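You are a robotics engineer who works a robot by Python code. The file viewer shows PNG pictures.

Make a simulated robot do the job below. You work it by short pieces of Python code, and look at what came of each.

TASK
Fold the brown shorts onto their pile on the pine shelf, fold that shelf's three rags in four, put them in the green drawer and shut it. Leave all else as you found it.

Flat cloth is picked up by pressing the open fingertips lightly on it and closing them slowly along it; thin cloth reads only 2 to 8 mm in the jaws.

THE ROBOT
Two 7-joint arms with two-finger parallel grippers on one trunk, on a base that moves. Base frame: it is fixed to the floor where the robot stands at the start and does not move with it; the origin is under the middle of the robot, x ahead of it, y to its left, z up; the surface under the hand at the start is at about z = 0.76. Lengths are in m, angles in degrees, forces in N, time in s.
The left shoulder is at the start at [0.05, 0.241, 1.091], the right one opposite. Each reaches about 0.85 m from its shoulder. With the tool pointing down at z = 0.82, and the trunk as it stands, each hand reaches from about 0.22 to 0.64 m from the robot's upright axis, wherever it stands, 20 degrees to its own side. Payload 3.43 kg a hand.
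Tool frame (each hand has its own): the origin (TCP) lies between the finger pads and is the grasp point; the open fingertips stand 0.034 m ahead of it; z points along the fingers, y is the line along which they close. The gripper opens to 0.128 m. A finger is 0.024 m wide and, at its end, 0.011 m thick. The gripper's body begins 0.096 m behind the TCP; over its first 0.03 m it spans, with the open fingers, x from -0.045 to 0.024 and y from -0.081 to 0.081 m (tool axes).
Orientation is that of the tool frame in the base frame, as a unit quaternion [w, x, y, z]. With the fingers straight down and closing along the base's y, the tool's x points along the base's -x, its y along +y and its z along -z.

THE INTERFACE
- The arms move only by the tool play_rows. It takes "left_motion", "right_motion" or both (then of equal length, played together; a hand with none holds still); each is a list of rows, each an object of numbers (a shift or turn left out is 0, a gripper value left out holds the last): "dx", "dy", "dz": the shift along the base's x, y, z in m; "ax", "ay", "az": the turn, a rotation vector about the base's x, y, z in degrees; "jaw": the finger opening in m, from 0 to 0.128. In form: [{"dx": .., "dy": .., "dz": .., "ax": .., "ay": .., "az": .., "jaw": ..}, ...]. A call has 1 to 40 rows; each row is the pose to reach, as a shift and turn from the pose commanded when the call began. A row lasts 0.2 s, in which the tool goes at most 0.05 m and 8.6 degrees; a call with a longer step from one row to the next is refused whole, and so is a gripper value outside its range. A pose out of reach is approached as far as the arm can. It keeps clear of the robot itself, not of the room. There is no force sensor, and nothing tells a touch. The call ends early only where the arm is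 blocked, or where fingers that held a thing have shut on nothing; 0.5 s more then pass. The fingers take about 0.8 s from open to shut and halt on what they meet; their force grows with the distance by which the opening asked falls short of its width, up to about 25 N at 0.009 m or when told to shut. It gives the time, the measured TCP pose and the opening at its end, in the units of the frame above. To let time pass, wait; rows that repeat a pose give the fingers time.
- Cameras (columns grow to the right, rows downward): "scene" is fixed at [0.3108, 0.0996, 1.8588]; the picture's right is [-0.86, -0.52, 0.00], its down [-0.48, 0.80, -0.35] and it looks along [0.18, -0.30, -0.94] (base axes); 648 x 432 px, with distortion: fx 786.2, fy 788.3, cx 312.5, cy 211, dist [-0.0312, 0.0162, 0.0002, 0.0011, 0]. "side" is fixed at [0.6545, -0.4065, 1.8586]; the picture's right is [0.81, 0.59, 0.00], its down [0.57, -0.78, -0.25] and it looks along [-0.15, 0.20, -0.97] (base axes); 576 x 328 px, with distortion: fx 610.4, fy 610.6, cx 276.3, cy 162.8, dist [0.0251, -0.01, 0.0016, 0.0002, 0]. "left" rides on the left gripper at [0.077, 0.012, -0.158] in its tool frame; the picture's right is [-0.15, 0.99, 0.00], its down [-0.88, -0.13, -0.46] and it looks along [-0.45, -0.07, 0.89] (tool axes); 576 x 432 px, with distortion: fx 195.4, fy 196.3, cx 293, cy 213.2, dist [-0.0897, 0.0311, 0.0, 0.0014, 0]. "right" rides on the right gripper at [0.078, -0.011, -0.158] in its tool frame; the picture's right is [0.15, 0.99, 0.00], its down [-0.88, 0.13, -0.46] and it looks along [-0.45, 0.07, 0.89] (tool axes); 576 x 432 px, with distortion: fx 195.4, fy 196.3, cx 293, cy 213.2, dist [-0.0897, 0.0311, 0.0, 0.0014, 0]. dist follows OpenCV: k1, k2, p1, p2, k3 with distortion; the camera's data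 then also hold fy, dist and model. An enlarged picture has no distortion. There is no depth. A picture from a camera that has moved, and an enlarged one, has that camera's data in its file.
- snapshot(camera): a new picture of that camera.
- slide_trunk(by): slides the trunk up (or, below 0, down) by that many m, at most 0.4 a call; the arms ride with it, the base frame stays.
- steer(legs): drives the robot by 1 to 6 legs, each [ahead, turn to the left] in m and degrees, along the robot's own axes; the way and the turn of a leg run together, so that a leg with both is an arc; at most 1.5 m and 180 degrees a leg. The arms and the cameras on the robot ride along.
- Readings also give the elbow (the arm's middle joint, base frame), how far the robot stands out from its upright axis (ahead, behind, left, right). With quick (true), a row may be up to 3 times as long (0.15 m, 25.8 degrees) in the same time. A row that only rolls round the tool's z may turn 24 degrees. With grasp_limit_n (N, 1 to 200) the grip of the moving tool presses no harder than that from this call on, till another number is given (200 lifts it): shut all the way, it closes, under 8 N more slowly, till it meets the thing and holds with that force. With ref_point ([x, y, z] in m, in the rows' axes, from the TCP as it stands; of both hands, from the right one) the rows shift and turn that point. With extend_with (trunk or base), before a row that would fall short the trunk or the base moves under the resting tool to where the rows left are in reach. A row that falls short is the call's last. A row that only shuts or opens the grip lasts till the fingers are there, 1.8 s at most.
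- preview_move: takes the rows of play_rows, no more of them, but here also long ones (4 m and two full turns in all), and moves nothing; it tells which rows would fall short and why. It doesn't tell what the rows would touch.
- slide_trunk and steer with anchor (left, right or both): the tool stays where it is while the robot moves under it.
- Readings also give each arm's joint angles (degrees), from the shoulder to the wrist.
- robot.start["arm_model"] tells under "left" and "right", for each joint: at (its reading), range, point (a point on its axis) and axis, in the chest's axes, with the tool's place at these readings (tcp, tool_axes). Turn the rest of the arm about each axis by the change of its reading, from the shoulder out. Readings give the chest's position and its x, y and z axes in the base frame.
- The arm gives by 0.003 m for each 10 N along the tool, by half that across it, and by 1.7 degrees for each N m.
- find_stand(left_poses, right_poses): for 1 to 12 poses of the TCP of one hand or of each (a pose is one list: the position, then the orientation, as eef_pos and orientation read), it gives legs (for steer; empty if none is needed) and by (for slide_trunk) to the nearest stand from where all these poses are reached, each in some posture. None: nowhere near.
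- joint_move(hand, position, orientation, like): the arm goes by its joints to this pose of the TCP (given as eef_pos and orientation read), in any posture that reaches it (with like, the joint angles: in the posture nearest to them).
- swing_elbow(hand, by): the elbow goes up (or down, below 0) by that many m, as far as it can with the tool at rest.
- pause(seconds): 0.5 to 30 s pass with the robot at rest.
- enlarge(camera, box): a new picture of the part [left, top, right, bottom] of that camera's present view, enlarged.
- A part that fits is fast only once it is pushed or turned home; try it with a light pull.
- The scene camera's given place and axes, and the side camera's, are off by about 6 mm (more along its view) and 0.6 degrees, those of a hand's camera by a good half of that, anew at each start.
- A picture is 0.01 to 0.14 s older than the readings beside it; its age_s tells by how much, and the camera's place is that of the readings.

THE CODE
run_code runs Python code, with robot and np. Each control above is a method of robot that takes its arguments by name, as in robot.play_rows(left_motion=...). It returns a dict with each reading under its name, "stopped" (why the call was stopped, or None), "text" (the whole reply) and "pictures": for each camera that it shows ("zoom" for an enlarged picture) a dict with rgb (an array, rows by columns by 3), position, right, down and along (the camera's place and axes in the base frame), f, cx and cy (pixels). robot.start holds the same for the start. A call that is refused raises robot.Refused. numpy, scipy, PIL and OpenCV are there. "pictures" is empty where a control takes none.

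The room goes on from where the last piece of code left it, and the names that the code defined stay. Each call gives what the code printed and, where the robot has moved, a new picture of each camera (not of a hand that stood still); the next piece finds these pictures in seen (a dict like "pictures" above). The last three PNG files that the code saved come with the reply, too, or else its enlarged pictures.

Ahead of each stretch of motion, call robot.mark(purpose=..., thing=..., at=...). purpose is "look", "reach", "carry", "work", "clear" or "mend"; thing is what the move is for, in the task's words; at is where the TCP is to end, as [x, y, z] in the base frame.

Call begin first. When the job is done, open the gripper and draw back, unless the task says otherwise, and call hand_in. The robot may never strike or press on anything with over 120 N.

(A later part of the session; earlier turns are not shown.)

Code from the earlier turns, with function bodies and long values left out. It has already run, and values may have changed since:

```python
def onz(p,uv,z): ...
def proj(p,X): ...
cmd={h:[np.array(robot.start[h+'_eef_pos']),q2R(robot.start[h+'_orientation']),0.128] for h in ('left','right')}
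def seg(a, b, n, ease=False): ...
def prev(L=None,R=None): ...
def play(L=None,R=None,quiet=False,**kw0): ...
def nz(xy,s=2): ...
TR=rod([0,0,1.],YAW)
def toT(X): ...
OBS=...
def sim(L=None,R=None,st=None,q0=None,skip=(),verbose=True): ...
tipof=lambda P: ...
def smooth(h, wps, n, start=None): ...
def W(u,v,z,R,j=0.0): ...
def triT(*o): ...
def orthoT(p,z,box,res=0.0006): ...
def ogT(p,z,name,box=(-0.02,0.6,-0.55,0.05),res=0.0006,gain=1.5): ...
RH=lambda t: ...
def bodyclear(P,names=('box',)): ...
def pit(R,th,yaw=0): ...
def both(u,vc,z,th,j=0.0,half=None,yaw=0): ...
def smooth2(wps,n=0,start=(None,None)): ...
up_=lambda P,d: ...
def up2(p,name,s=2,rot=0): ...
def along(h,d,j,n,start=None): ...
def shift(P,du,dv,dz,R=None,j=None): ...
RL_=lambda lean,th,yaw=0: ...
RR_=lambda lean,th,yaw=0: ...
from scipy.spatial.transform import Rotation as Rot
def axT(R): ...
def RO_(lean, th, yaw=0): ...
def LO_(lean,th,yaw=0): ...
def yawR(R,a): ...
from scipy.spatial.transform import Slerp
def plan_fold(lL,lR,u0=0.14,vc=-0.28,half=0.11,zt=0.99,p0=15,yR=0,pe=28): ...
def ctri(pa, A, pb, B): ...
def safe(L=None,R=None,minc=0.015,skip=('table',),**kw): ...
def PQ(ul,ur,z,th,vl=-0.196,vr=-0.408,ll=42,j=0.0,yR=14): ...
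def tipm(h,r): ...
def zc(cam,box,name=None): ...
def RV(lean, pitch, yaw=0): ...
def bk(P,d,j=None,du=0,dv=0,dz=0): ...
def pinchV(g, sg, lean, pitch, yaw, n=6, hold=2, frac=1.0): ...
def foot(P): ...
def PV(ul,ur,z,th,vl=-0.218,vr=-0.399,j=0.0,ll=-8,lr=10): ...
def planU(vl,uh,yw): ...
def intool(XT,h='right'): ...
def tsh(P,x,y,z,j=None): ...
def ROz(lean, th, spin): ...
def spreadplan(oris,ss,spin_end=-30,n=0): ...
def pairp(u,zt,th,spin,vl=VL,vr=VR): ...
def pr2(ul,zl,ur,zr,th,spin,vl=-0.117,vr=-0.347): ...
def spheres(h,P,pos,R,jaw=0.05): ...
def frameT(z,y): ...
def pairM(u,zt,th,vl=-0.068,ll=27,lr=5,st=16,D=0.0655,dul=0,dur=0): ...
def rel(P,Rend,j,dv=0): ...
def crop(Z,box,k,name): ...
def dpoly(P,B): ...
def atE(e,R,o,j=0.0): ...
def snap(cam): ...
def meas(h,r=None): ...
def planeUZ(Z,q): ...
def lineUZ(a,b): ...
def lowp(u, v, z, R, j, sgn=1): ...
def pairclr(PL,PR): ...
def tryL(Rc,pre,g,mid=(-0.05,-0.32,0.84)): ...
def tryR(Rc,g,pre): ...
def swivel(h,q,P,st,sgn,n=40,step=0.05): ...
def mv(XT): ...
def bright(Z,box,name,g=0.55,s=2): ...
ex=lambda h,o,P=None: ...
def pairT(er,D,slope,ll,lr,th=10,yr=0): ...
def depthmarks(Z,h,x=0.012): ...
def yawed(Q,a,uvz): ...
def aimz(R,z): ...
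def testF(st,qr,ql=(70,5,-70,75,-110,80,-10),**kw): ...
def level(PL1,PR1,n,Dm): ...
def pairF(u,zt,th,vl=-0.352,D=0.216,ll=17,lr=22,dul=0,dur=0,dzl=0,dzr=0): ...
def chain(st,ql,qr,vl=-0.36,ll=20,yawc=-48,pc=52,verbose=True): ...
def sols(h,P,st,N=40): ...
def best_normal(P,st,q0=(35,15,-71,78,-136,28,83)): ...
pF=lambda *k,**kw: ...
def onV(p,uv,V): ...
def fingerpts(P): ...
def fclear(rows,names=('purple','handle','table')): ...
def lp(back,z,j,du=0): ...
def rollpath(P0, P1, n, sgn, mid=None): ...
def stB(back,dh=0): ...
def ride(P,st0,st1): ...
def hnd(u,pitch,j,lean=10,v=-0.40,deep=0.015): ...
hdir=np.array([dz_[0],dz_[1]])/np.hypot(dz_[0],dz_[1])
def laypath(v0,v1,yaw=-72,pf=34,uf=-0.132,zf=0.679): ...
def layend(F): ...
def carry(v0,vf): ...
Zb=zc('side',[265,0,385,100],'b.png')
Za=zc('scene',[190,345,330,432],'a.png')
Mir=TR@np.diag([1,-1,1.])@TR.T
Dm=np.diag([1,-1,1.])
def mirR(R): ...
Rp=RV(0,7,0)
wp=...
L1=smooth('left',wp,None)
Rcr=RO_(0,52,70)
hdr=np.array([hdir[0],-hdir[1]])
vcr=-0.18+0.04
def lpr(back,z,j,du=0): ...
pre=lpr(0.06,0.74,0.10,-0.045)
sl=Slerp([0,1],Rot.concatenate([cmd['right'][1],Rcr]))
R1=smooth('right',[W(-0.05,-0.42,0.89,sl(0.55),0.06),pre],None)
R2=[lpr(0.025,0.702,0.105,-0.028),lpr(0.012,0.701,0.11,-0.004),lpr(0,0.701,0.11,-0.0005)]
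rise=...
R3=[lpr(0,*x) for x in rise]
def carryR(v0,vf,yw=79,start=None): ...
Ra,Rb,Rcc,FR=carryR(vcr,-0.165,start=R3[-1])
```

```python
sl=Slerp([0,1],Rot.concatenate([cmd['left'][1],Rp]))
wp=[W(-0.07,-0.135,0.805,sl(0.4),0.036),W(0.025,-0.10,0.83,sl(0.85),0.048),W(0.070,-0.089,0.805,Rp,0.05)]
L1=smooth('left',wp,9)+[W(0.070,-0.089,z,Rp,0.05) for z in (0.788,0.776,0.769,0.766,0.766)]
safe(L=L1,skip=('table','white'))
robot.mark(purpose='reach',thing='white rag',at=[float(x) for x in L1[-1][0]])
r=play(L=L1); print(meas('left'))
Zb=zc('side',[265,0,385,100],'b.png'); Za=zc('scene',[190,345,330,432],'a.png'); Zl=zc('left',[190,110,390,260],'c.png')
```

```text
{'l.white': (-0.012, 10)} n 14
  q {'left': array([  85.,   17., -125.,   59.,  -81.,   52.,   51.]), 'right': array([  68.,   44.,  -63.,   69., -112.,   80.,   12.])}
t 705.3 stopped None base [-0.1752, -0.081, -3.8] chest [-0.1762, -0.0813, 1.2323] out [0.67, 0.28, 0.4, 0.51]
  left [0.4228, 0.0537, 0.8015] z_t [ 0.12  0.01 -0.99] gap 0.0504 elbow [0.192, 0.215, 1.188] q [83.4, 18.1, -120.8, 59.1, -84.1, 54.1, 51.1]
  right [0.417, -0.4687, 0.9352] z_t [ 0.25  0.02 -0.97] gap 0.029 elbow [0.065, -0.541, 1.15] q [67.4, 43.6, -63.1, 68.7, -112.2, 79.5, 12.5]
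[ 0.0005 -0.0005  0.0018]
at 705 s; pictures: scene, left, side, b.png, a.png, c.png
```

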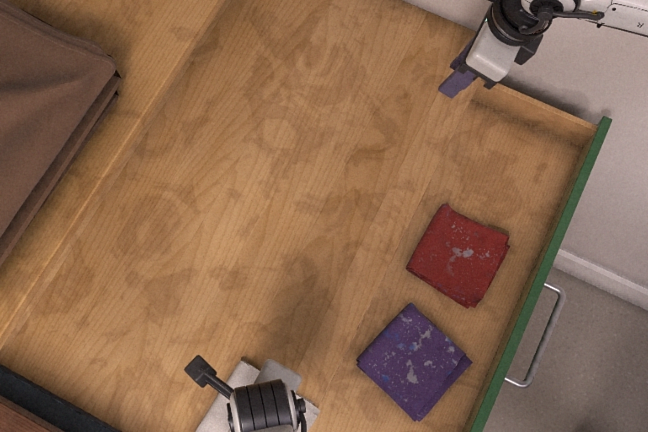

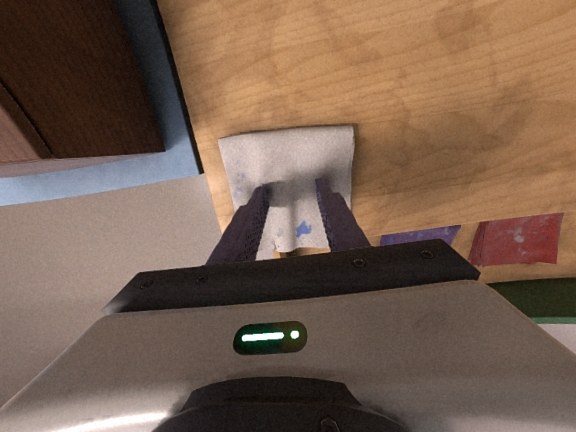

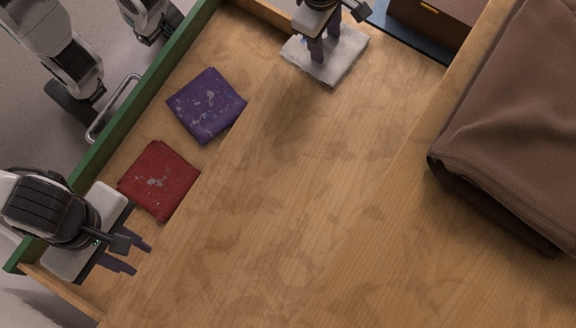

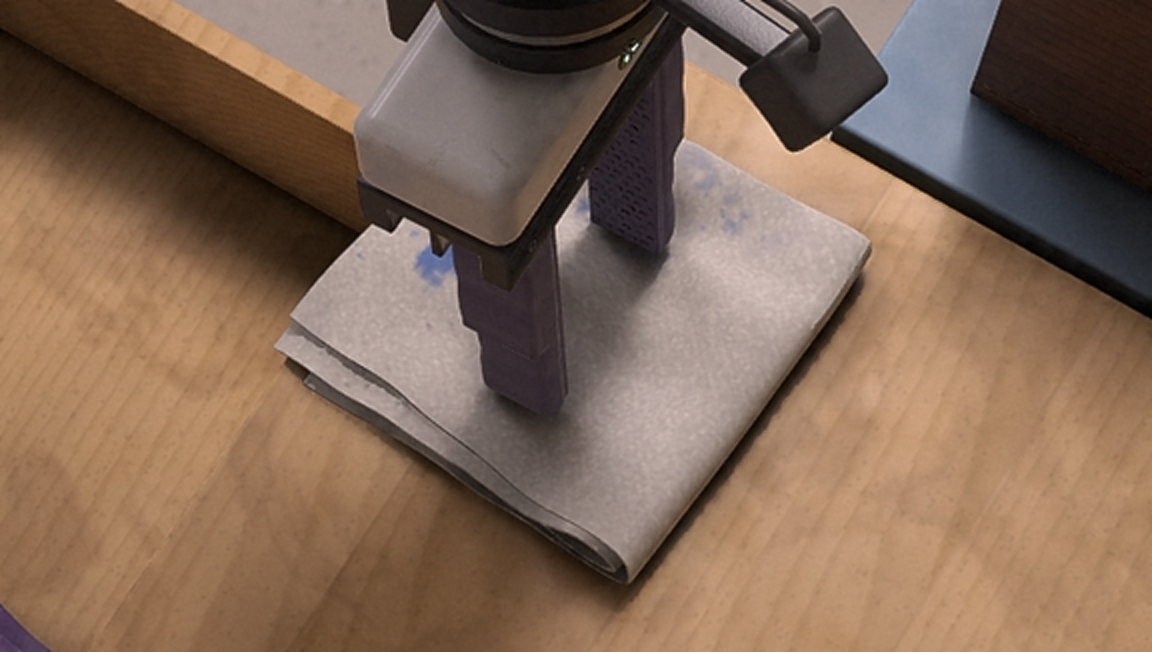

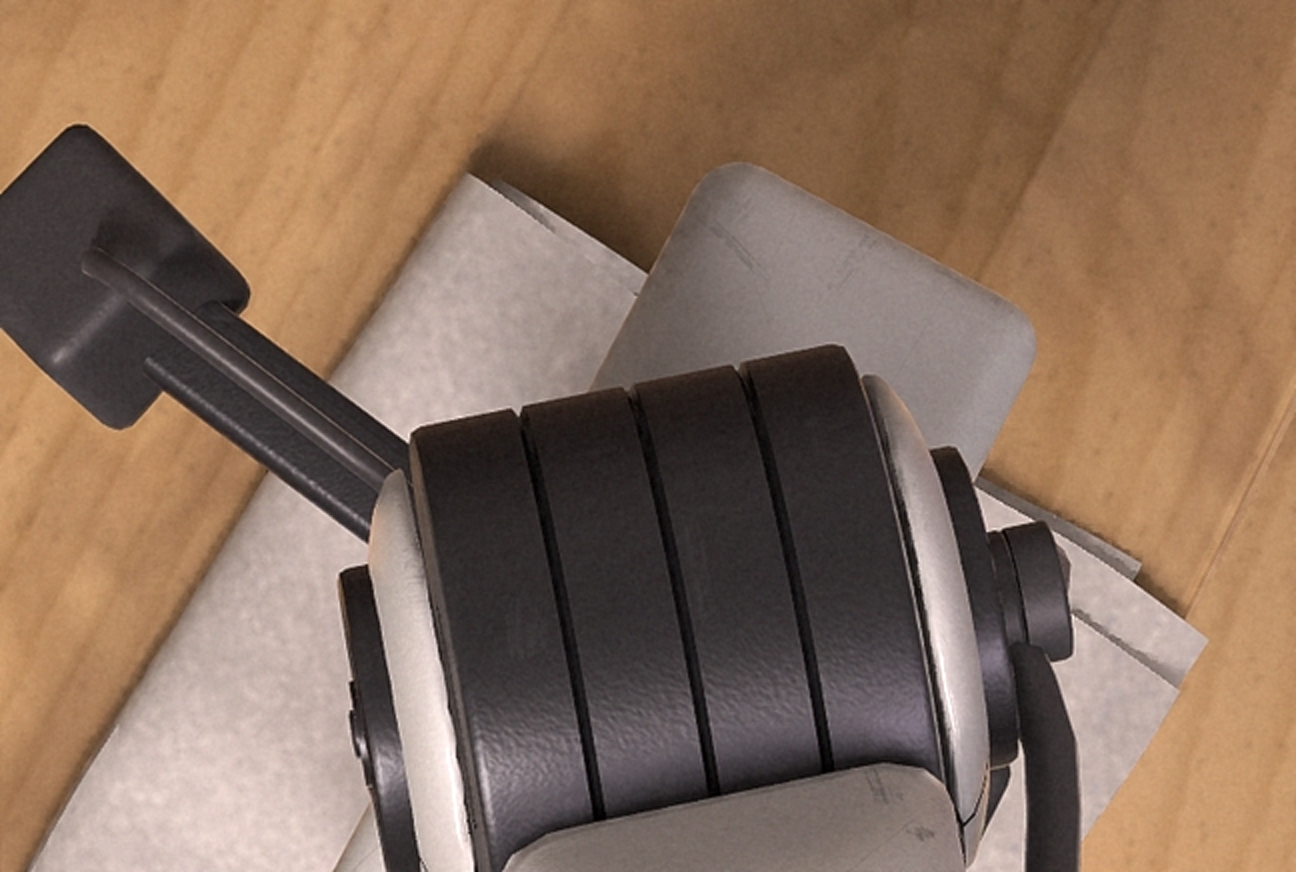

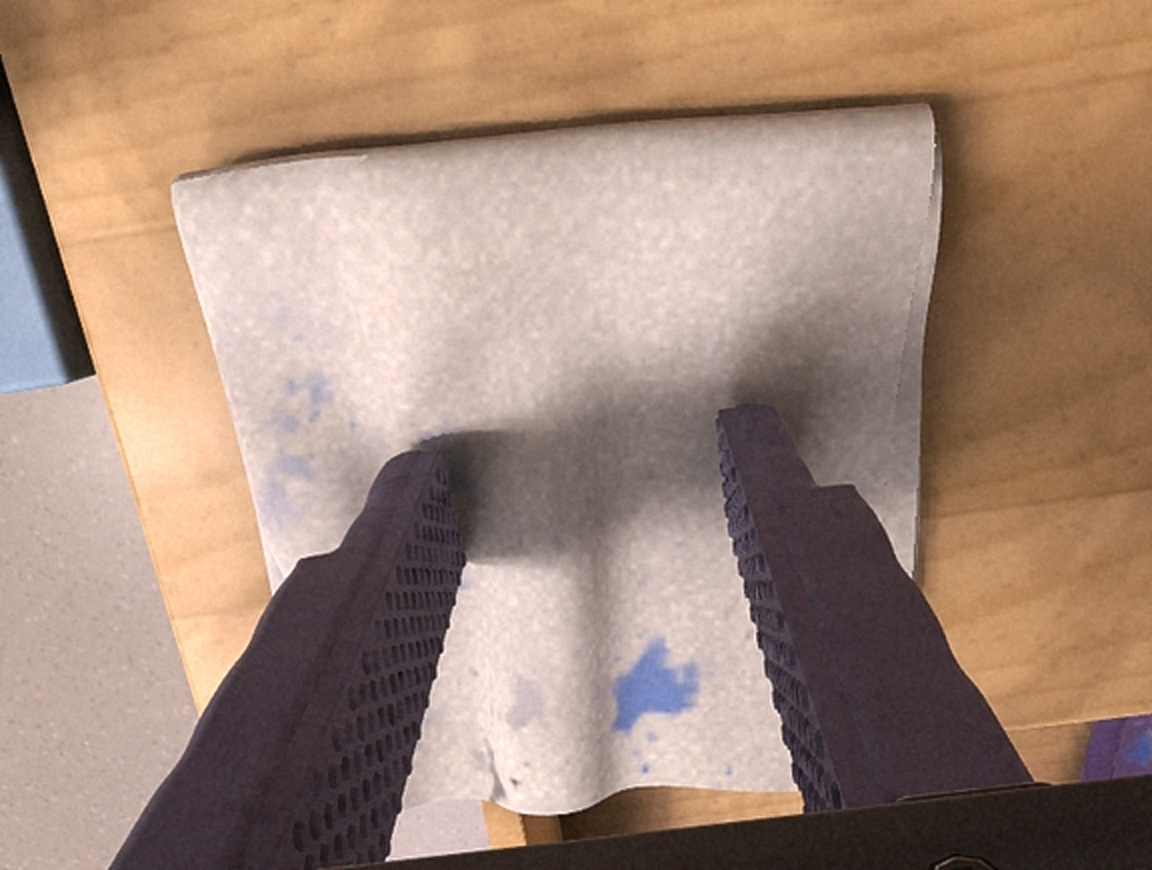

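```python
E=W(0.070-0.034,-0.089-0.032,0.763,Rp,0.05)
robot.mark(purpose='work',thing='white rag',at=[float(x) for x in E[0]])
r=play(L=[W(0.070,-0.089,z,Rp,0.05) for z in (0.7645,0.763)],quiet=True); print(meas('left'))
M=W(0.070-0.017,-0.089-0.016,0.763,Rp,0.05)
r=play(L=seg(cmd['left'],M,5)); print(meas('left'))
Zb=zc('side',[255,5,375,105],'b.png'); Zl=zc('left',[190,110,390,260],'c.png')
```

```text
[ 0.0007 -0.0006  0.0022]
t 707.4 stopped None base [-0.1752, -0.081, -3.8] chest [-0.1763, -0.0814, 1.2323] out [0.67, 0.28, 0.39, 0.51]
  left [0.407, 0.0362, 0.7989] z_t [ 0.13  0.01 -0.99] gap 0.0504 elbow [0.194, 0.209, 1.194] q [84.8, 17.0, -123.4, 63.3, -84.8, 52.5, 56.5]
  right [0.4169, -0.4688, 0.9353] z_t [ 0.25  0.02 -0.97] gap 0.029 elbow [0.065, -0.541, 1.15] q [67.4, 43.6, -63.2, 68.7, -112.2, 79.5, 12.5]
[ 0.0004 -0.0008  0.0022]
at 707 s; pictures: scene, left, side, b.png, c.png
```

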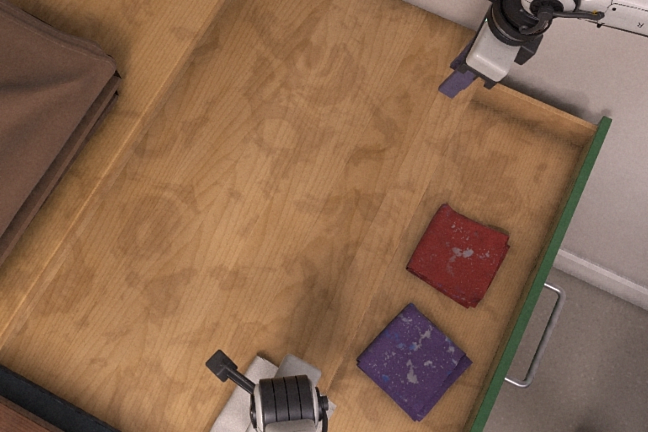

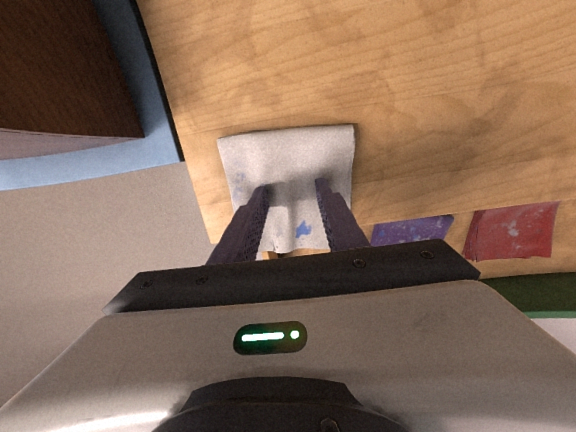

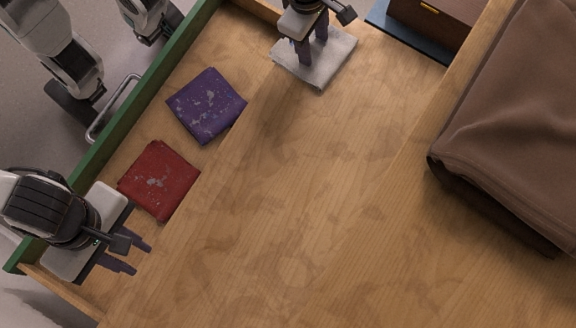

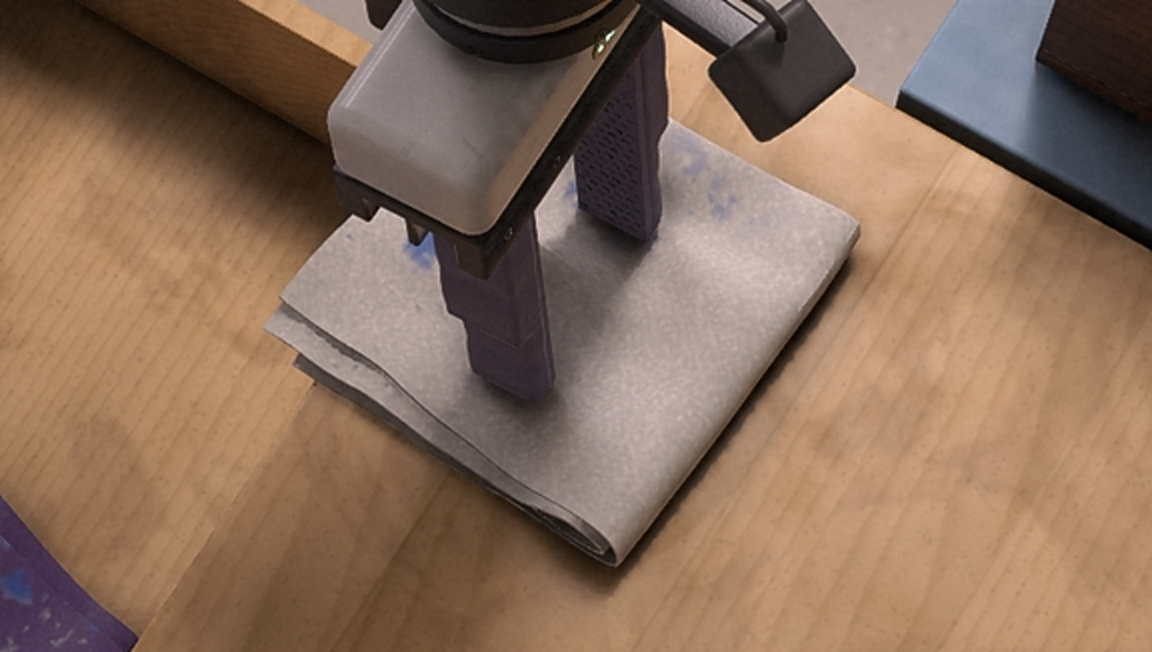

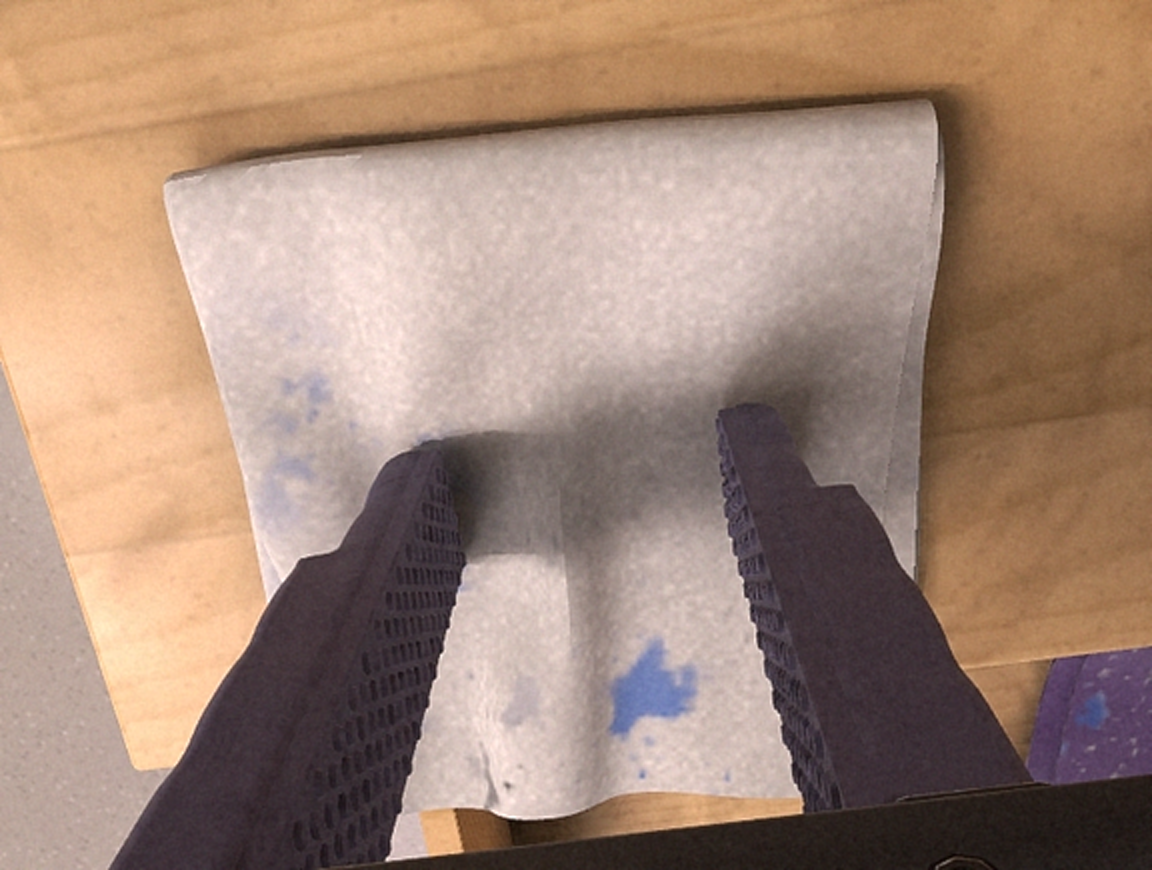

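```python
r=play(L=seg(cmd['left'],E,5)); print(meas('left'))
Zb=zc('side',[245,5,365,105],'b.png'); Za=zc('scene',[240,335,380,432],'a.png'); Zl=zc('left',[190,110,390,270],'c.png')
```

```text
t 708.8 stopped None base [-0.1752, -0.081, -3.8] chest [-0.1763, -0.0813, 1.2323] out [0.67, 0.28, 0.39, 0.51]
  left [0.3914, 0.0193, 0.7988] z_t [ 0.12  0.01 -0.99] gap 0.0504 elbow [0.195, 0.205, 1.198] q [85.6, 16.2, -124.1, 67.1, -86.6, 52.2, 61.5]
  right [0.4169, -0.4687, 0.9353] z_t [ 0.25  0.02 -0.97] gap 0.029 elbow [0.065, -0.541, 1.15] q [67.4, 43.6, -63.1, 68.7, -112.2, 79.5, 12.5]
[ 0.0006 -0.0004  0.0021]
at 709 s; pictures: scene, left, side, b.png, a.png, c.png
```

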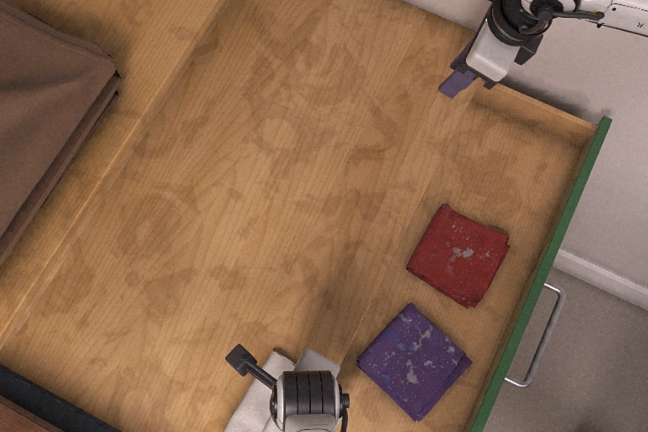

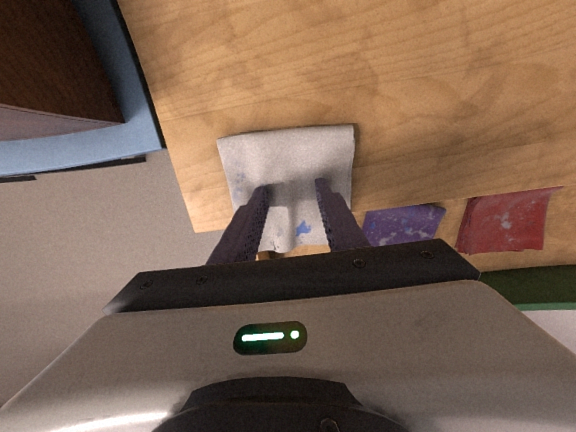

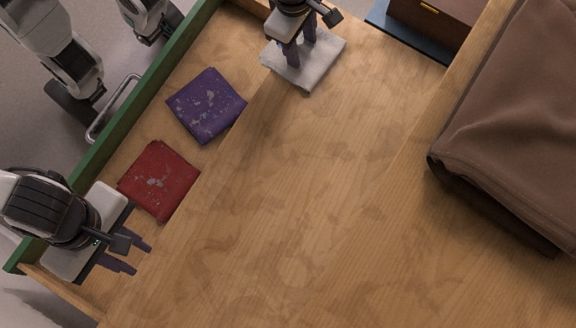

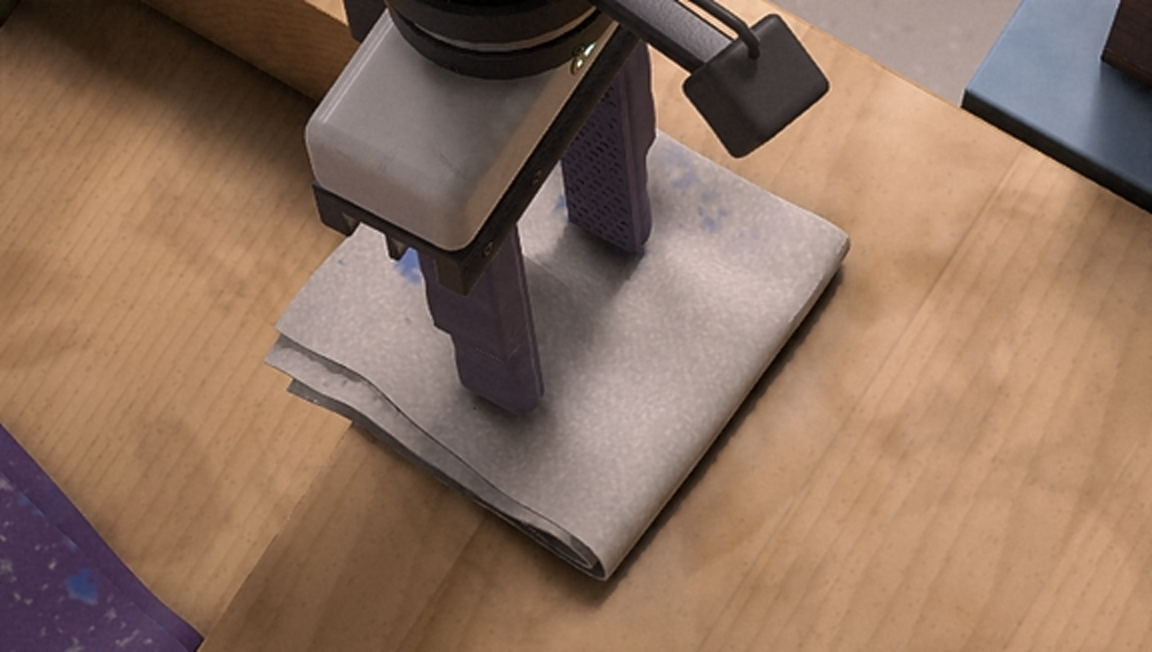

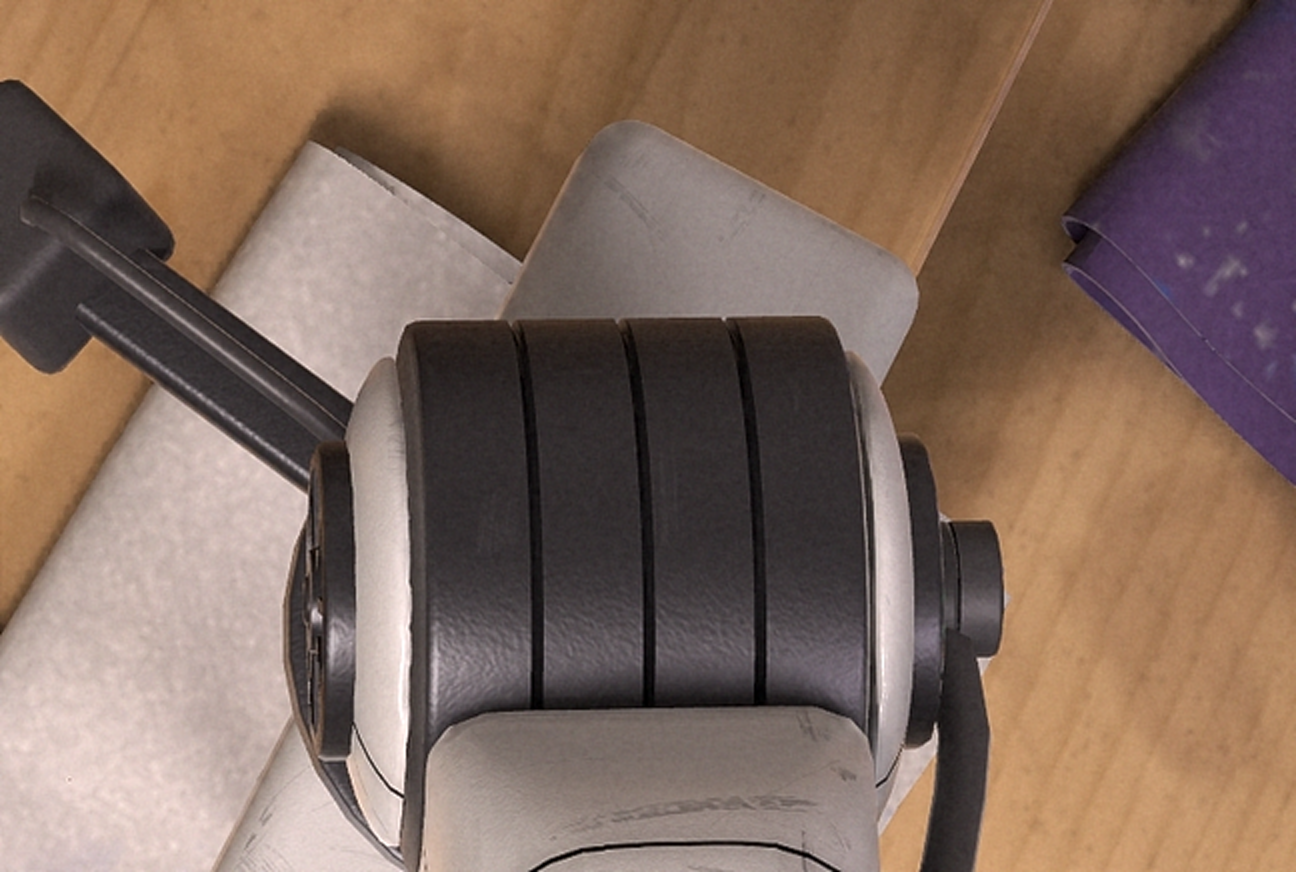

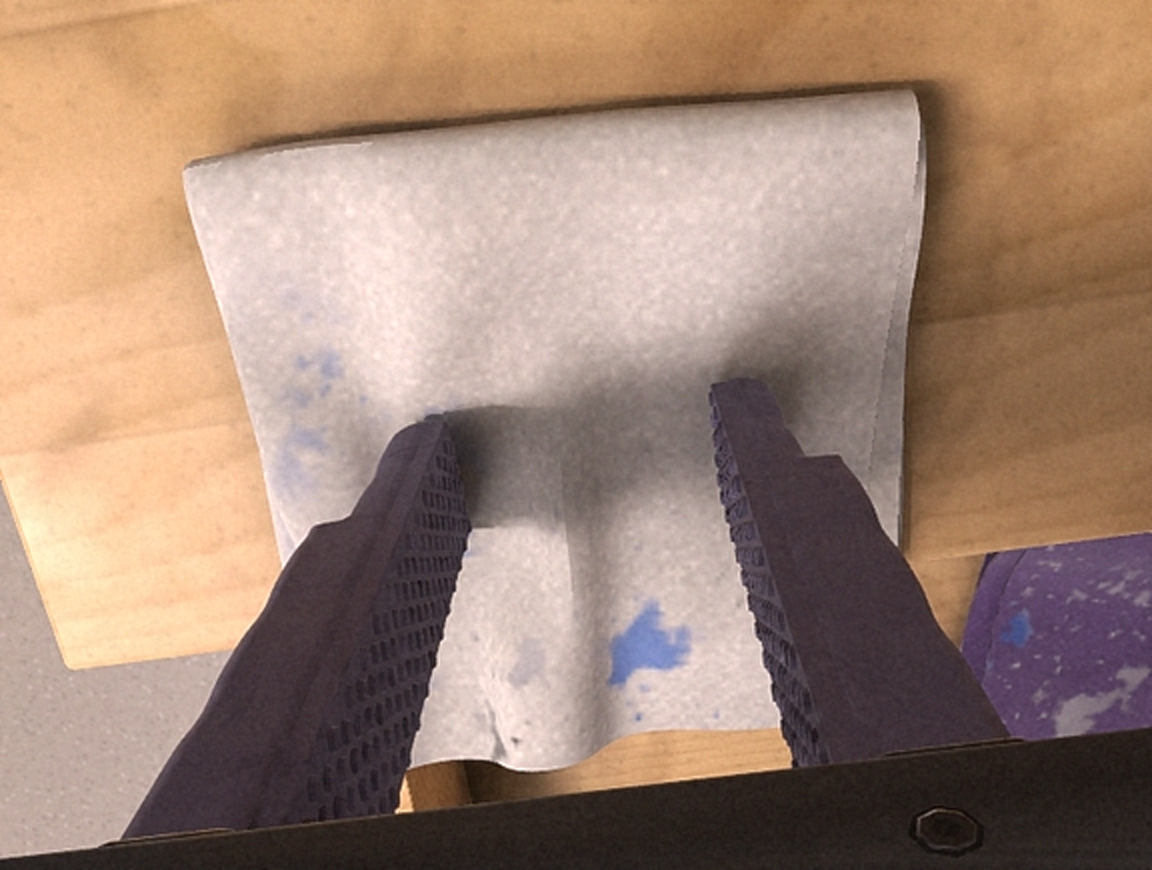

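```python
print('low corner',toT(onz(Zb,nz((287,390)),0.757)),'2nd',toT(onz(Zb,nz((265,362)),0.758)),'top',toT(onz(Zb,nz((276,327)),0.765)))
OBS['white']=([-0.038,-0.19,0.752],[0.10,-0.058,0.797])
vcr=-0.181+0.04
Lw=[W(0.036,-0.121,0.768,Rp,0.05),W(0.036,-0.121,0.785,Rp,0.05)]
Lw+=smooth('left',[W(0.025,-0.10,0.83,Rp,0.05),W(-0.03,0.02,0.885,RV(0,9,0),0.05),W(-0.08,0.11,0.90,RV(0,12,0),0.05)],10,start=Lw[-1])
pre=lpr(0.075,0.722,0.085,-0.028)
sl=Slerp([0,1],Rot.concatenate([cmd['right'][1],Rcr]))
R1=smooth('right',[W(-0.03,-0.45,0.885,sl(0.5),0.055),W(-0.075,-0.26,0.80,sl(0.95),0.08),pre],15,)
q=safe(L=Lw,R=R1,skip=('table','white'),minc=0.02)
print(fclear(R1,('white','purple','table')), toT(tipof(pre)))
p=prev(L=Lw,R=R1)
```

```text
low corner [-0.0225 -0.1818  0.757 ] 2nd [-0.0327 -0.178   0.758 ] top [-0.0341 -0.1693  0.765 ]
{'l.lim': (9.261, 14), 'l.white': (-0.012, 0), 'r.white': (0.0, 14), 'r.purple': (0.027, 14)} n 15
  q {'left': array([ 119.,   72., -138.,  121., -103.,   62.,   59.]), 'right': array([ 33.,  22., -60.,  76., -98.,  41.,  33.])}
{'white': (0.0, 14), 'purple': (0.0273, 14), 'table': (0.0474, 14)} [-0.0568 -0.1869  0.7555]
every row is in reach
at 709 s; pictures: scene, side
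```

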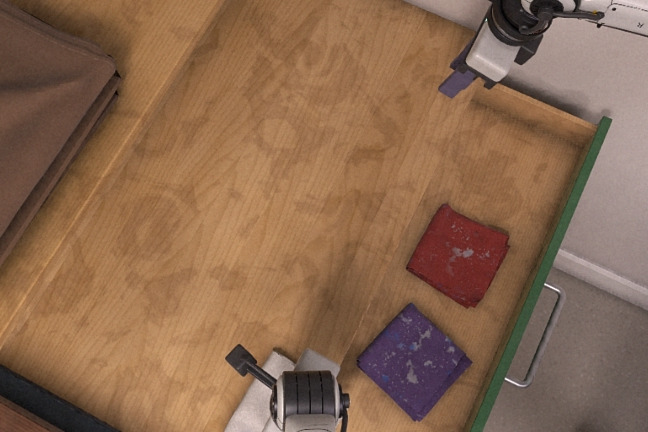

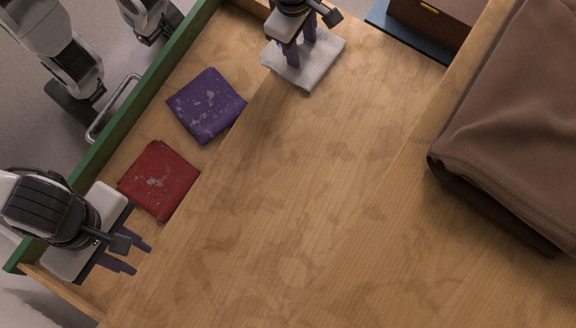

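```python
Lw=[W(0.036,-0.121,0.768,Rp,0.05),W(0.036,-0.121,0.785,Rp,0.05)]
Lw+=smooth('left',[W(0.025,-0.10,0.83,Rp,0.05),W(-0.015,0.0,0.88,RV(0,9,0),0.05),W(-0.04,0.08,0.895,RV(0,12,0),0.05)],10,start=Lw[-1])
pre=lpr(0.075,0.722,0.085,-0.030)
R1=smooth('right',[W(-0.03,-0.45,0.885,sl(0.5),0.055),W(-0.075,-0.26,0.80,sl(0.95),0.08),pre],15,)
q=safe(L=Lw,R=R1,skip=('table','white'),minc=0.02)
robot.mark(purpose='reach',thing='white rag',at=[float(x) for x in pre[0]])
r=play(L=Lw,R=R1); print(meas('right'))
Zb=zc('side',[225,5,345,105],'b.png'); Za=zc('scene',[260,335,400,432],'a.png'); Zr=zc('right',[190,110,390,270],'c.png')
```

```text
{'l.white': (-0.012, 0), 'r.white': (0.002, 14), 'r.purple': (0.027, 14)} n 15
  q {'left': array([ 114.,   61., -134.,  113.,  -99.,   58.,   61.]), 'right': array([ 33.,  22., -60.,  77., -98.,  41.,  34.])}
t 712.8 stopped None base [-0.1752, -0.081, -3.8] chest [-0.1762, -0.0812, 1.2323] out [0.54, 0.28, 0.58, 0.42]
  left [0.298, 0.2137, 0.9302] z_t [ 0.2   0.01 -0.98] gap 0.0504 elbow [0.056, 0.417, 1.262] q [105.6, 64.4, -122.6, 112.9, -101.5, 63.9, 59.1]
  right [0.2978, -0.0783, 0.7788] z_t [ 0.21  0.76 -0.62] gap 0.0858 elbow [0.018, -0.439, 0.992] q [33.1, 22.4, -59.9, 77.0, -98.4, 41.1, 34.2]
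[-0.0004  0.0002  0.0024]
at 713 s; pictures: scene, right, left, side, b.png, a.png, c.png
```

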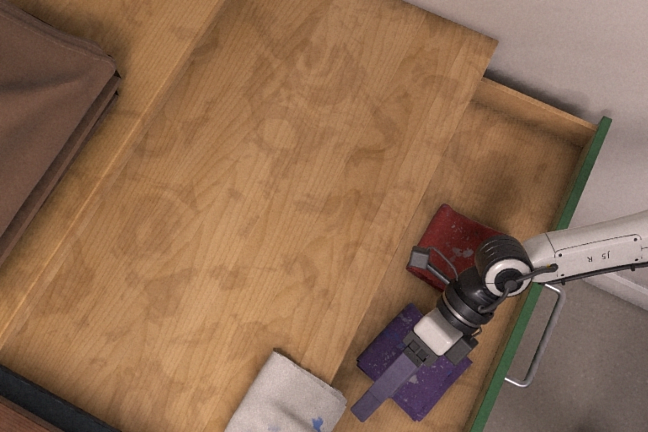

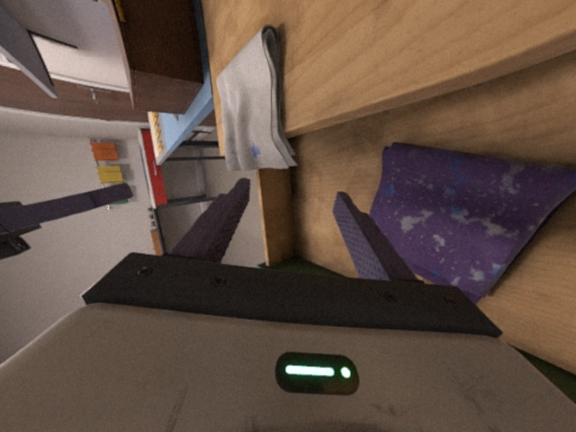

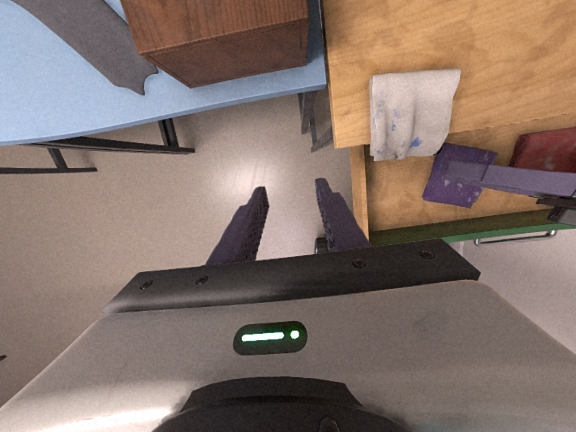

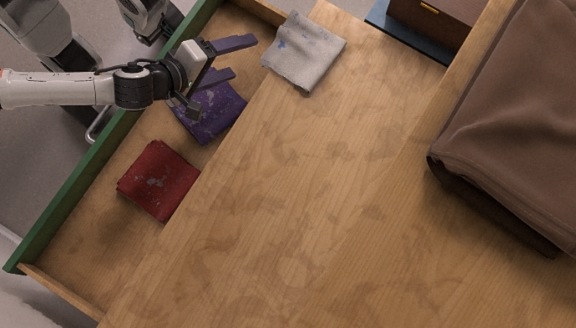

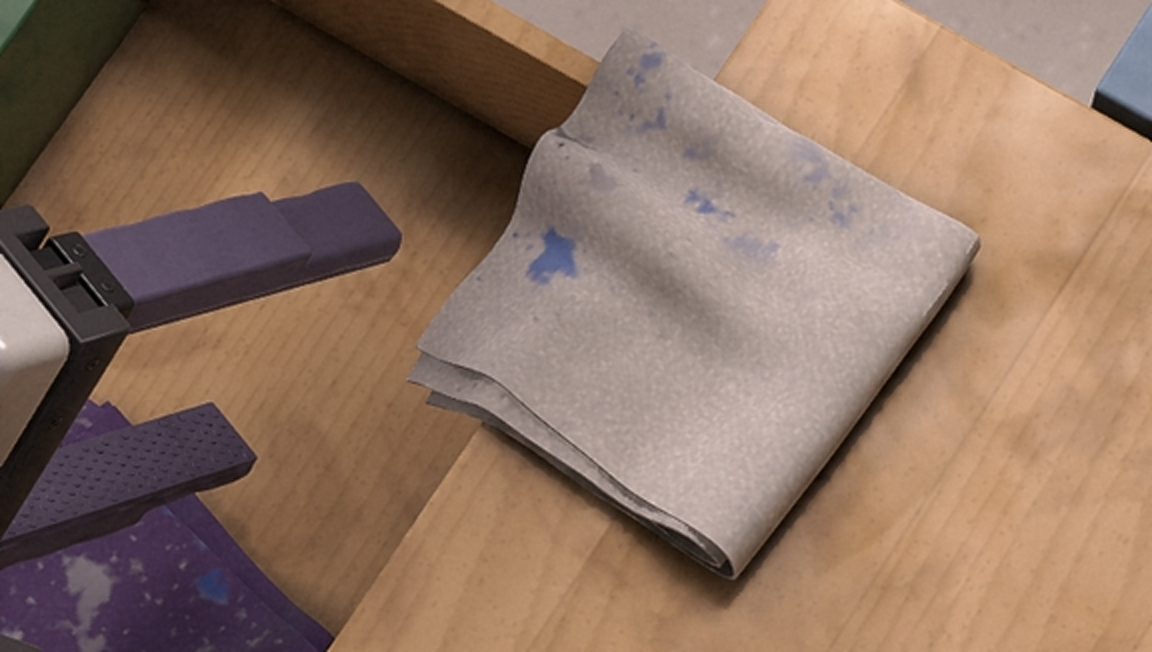

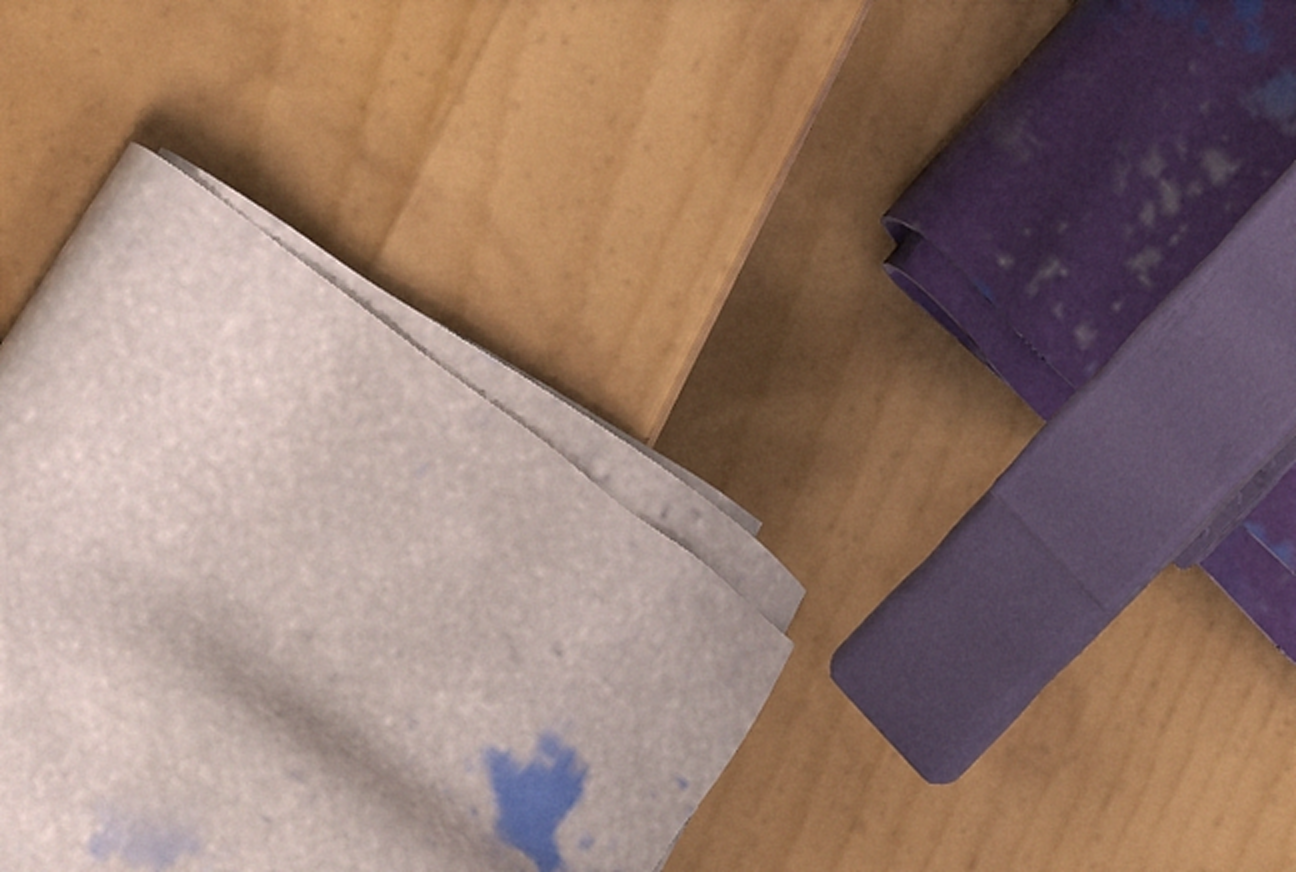

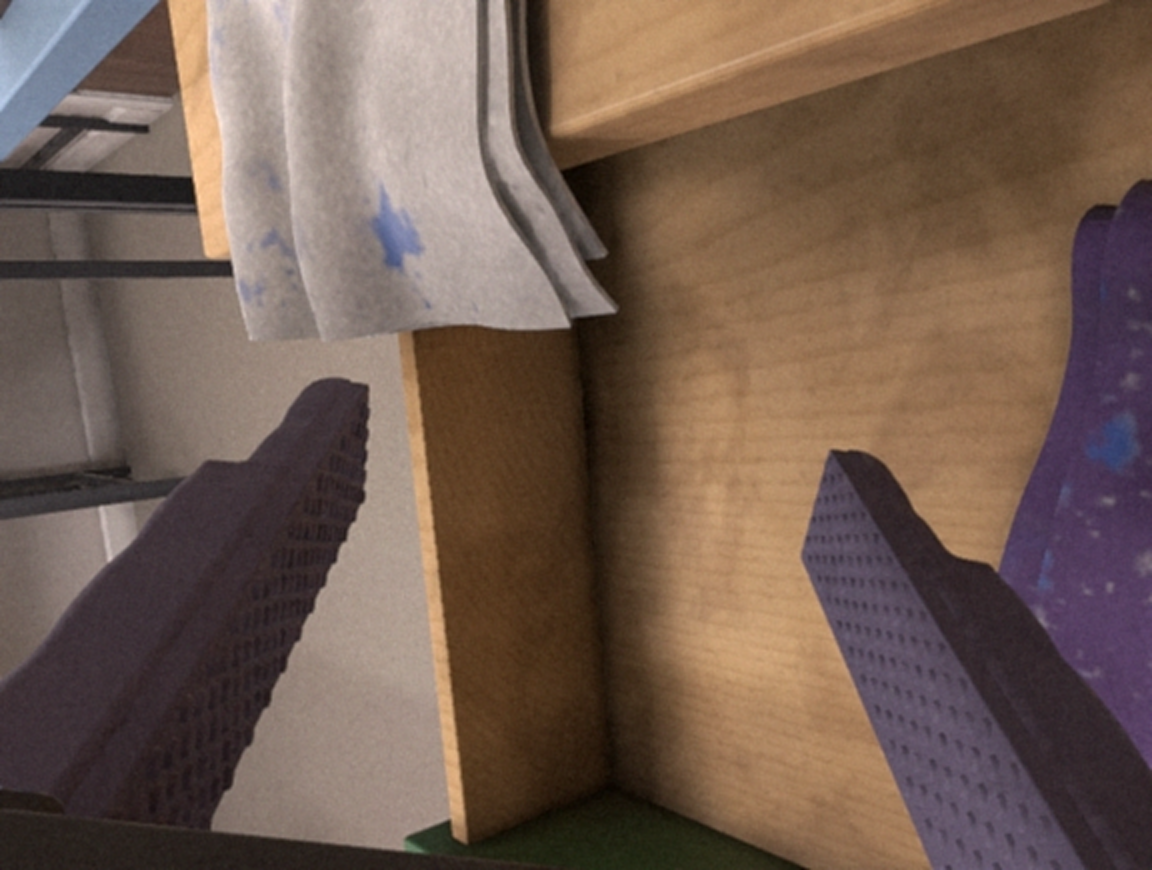

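```python
for n,a,b,c in [('low',(761,524),(427,402),(606,255)),('2nd',(805,592),(408,381),(617,312)),('top',(792,645),(417,346),(570,325))]:
    print(n,triT((Za,nz(a)),(Zb,nz(b))),triT((Za,nz(a)),(Zb,nz(b)),(Zr,nz(c))))
print('edge top (right cam)',toT(onz(Zr,nz((560,135)),0.76)),toT(onz(Zr,nz((900,15)),0.76)),' underside',toT(onz(Zr,nz((570,168)),0.733)),toT(onz(Zr,nz((1000,28)),0.733)))
print('edge scene',toT(onz(Za,nz((660,430)),0.76)),toT(onz(Za,nz((860,10)),0.76)),'side',toT(onz(Zb,nz((480,430)),0.76)))
# right finger tip corners as seen vs. model
P=cmd['right']; dm=meas('right')
for sy in (1,-1):
  for sx in (0.012,-0.012):
    X=tipof(P)+dm+P[1].apply([sx,sy*0.0429,0]); print(sy,sx,toT(X).round(4),(proj(Zr,X)[0]*2).round(),(proj(Zb,X)[0]*2).round(),(proj(Za,X)[0]*2).round())
```

```text
low (array([-0.0192, -0.1813,  0.7511]), array([0.0005, 0.0005])) (array([-0.0181, -0.1816,  0.7477]), array([0.0006, 0.0025, 0.003 ]))
2nd (array([-0.0296, -0.176 ,  0.7439]), array([0.0005, 0.0005])) (array([-0.0287, -0.1762,  0.741 ]), array([0.0004, 0.0021, 0.0025]))
top (array([-0.0315, -0.1673,  0.7505]), array([0.0007, 0.0007])) (array([-0.0306, -0.1674,  0.7471]), array([0.0003, 0.0024, 0.0026]))
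edge top (right cam) [ 0.0054 -0.1876  0.76  ] [ 0.005  -0.2613  0.76  ]  underside [ 0.0067 -0.1555  0.733 ] [ 0.0072 -0.2596  0.733 ]
edge scene [ 0.001  -0.1856  0.76  ] [ 0.0017 -0.2576  0.76  ] side [ 0.0008 -0.1838  0.76  ]
1 0.012 [-0.0569 -0.2155  0.7241] [816. 451.] [267. 465.] [1067.  457.]
1 -0.012 [-0.0794 -0.2073  0.7241] [789. 558.] [220. 407.] [1176.  570.]
-1 0.012 [-0.0388 -0.1659  0.7917] [379. 392.] [396. 271.] [848. 644.]
-1 -0.012 [-0.0614 -0.1577  0.7917] [374. 506.] [346. 212.] [963. 767.]
at 713 s; pictures: none, as the robot has not moved
```

```python
vcr=-0.140
R2=smooth('right',[lpr(0.04,0.705,0.103,-0.024),lpr(0.012,0.702,0.11,-0.004),lpr(0,0.702,0.11,-0.0005)],6)
rise=[(0.708,.104,-.002),(0.716,.096,-.004),(0.724,.087,-.0055),(0.732,.077,-.007),(0.740,.066,-.0075),(0.747,.056,-.007),(0.754,.046,-.006),(0.759,.038,-.0045),(0.762,.032,-.003)]
R3=[lpr(0,*x) for x in rise]
safe(R=R2+R3,skip=('table','white'),minc=0.015)
print(fclear(R2+R3,('table','purple','dleft')))
robot.mark(purpose='reach',thing='white rag',at=[float(x) for x in R3[-1][0]])
r=play(R=R2+R3); print(meas('right'))
Zb=zc('side',[225,5,345,105],'b.png'); Zr=zc('right',[220,120,360,240],'c.png')
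```

```text
{'r.table': (0.025, 5), 'r.white': (-0.012, 1), 'r.dfloor': (0.031, 5), 'r.purple': (0.013, 1)} n 15
  q {'left': array([ 106.,   64., -123.,  113., -102.,   64.,   59.]), 'right': array([ 40.,  11., -61.,  65., -99.,  42.,  35.])}
Traceback (most recent call last):
  File "code441", line 5, in <module>
    safe(R=R2+R3,skip=('table','white'),minc=0.015)
    ~~~~^^^^^^^^^^^^^^^^^^^^^^^^^^^^^^^^^^^^^^^^^^^
  File "code100", line 5, in safe
    assert not bad, bad
           ^^^^^^^
AssertionError: {'r.purple': (0.013, 1)}
at 713 s; pictures: none, as the robot has not moved
```

```python
safe(R=R2+R3,skip=('table','white'),minc=0.012)
print(fclear(R2+R3,('table','purple','dleft')))
robot.mark(purpose='reach',thing='white rag',at=[float(x) for x in R3[-1][0]])
r=play(R=R2+R3); print(meas('right'))
Zb=zc('side',[225,5,345,105],'b.png'); Zr=zc('right',[220,120,360,240],'c.png')
```

```text
{'r.table': (0.025, 5), 'r.white': (-0.012, 1), 'r.dfloor': (0.031, 5), 'r.purple': (0.013, 1)} n 15
  q {'left': array([ 106.,   64., -123.,  113., -102.,   64.,   59.]), 'right': array([ 40.,  11., -61.,  65., -99.,  42.,  35.])}
{'table': (0.0051, 14), 'purple': (0.0164, 1), 'dleft': (0.0643, 5)}
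t 716.1 stopped None base [-0.1752, -0.081, -3.8] chest [-0.1762, -0.0813, 1.2323] out [0.58, 0.28, 0.58, 0.36]
  left [0.2979, 0.2137, 0.9302] z_t [ 0.2   0.01 -0.98] gap 0.0504 elbow [0.056, 0.417, 1.262] q [105.6, 64.4, -122.6, 112.9, -101.5, 63.8, 59.1]
  right [0.3405, -0.019, 0.7974] z_t [ 0.22  0.76 -0.62] gap 0.0322 elbow [0.06, -0.381, 1.004] q [40.2, 11.0, -61.3, 64.9, -99.5, 41.7, 35.6]
[-0.0005  0.      0.0019]
at 716 s; pictures: scene, right, side, b.png, c.png
```

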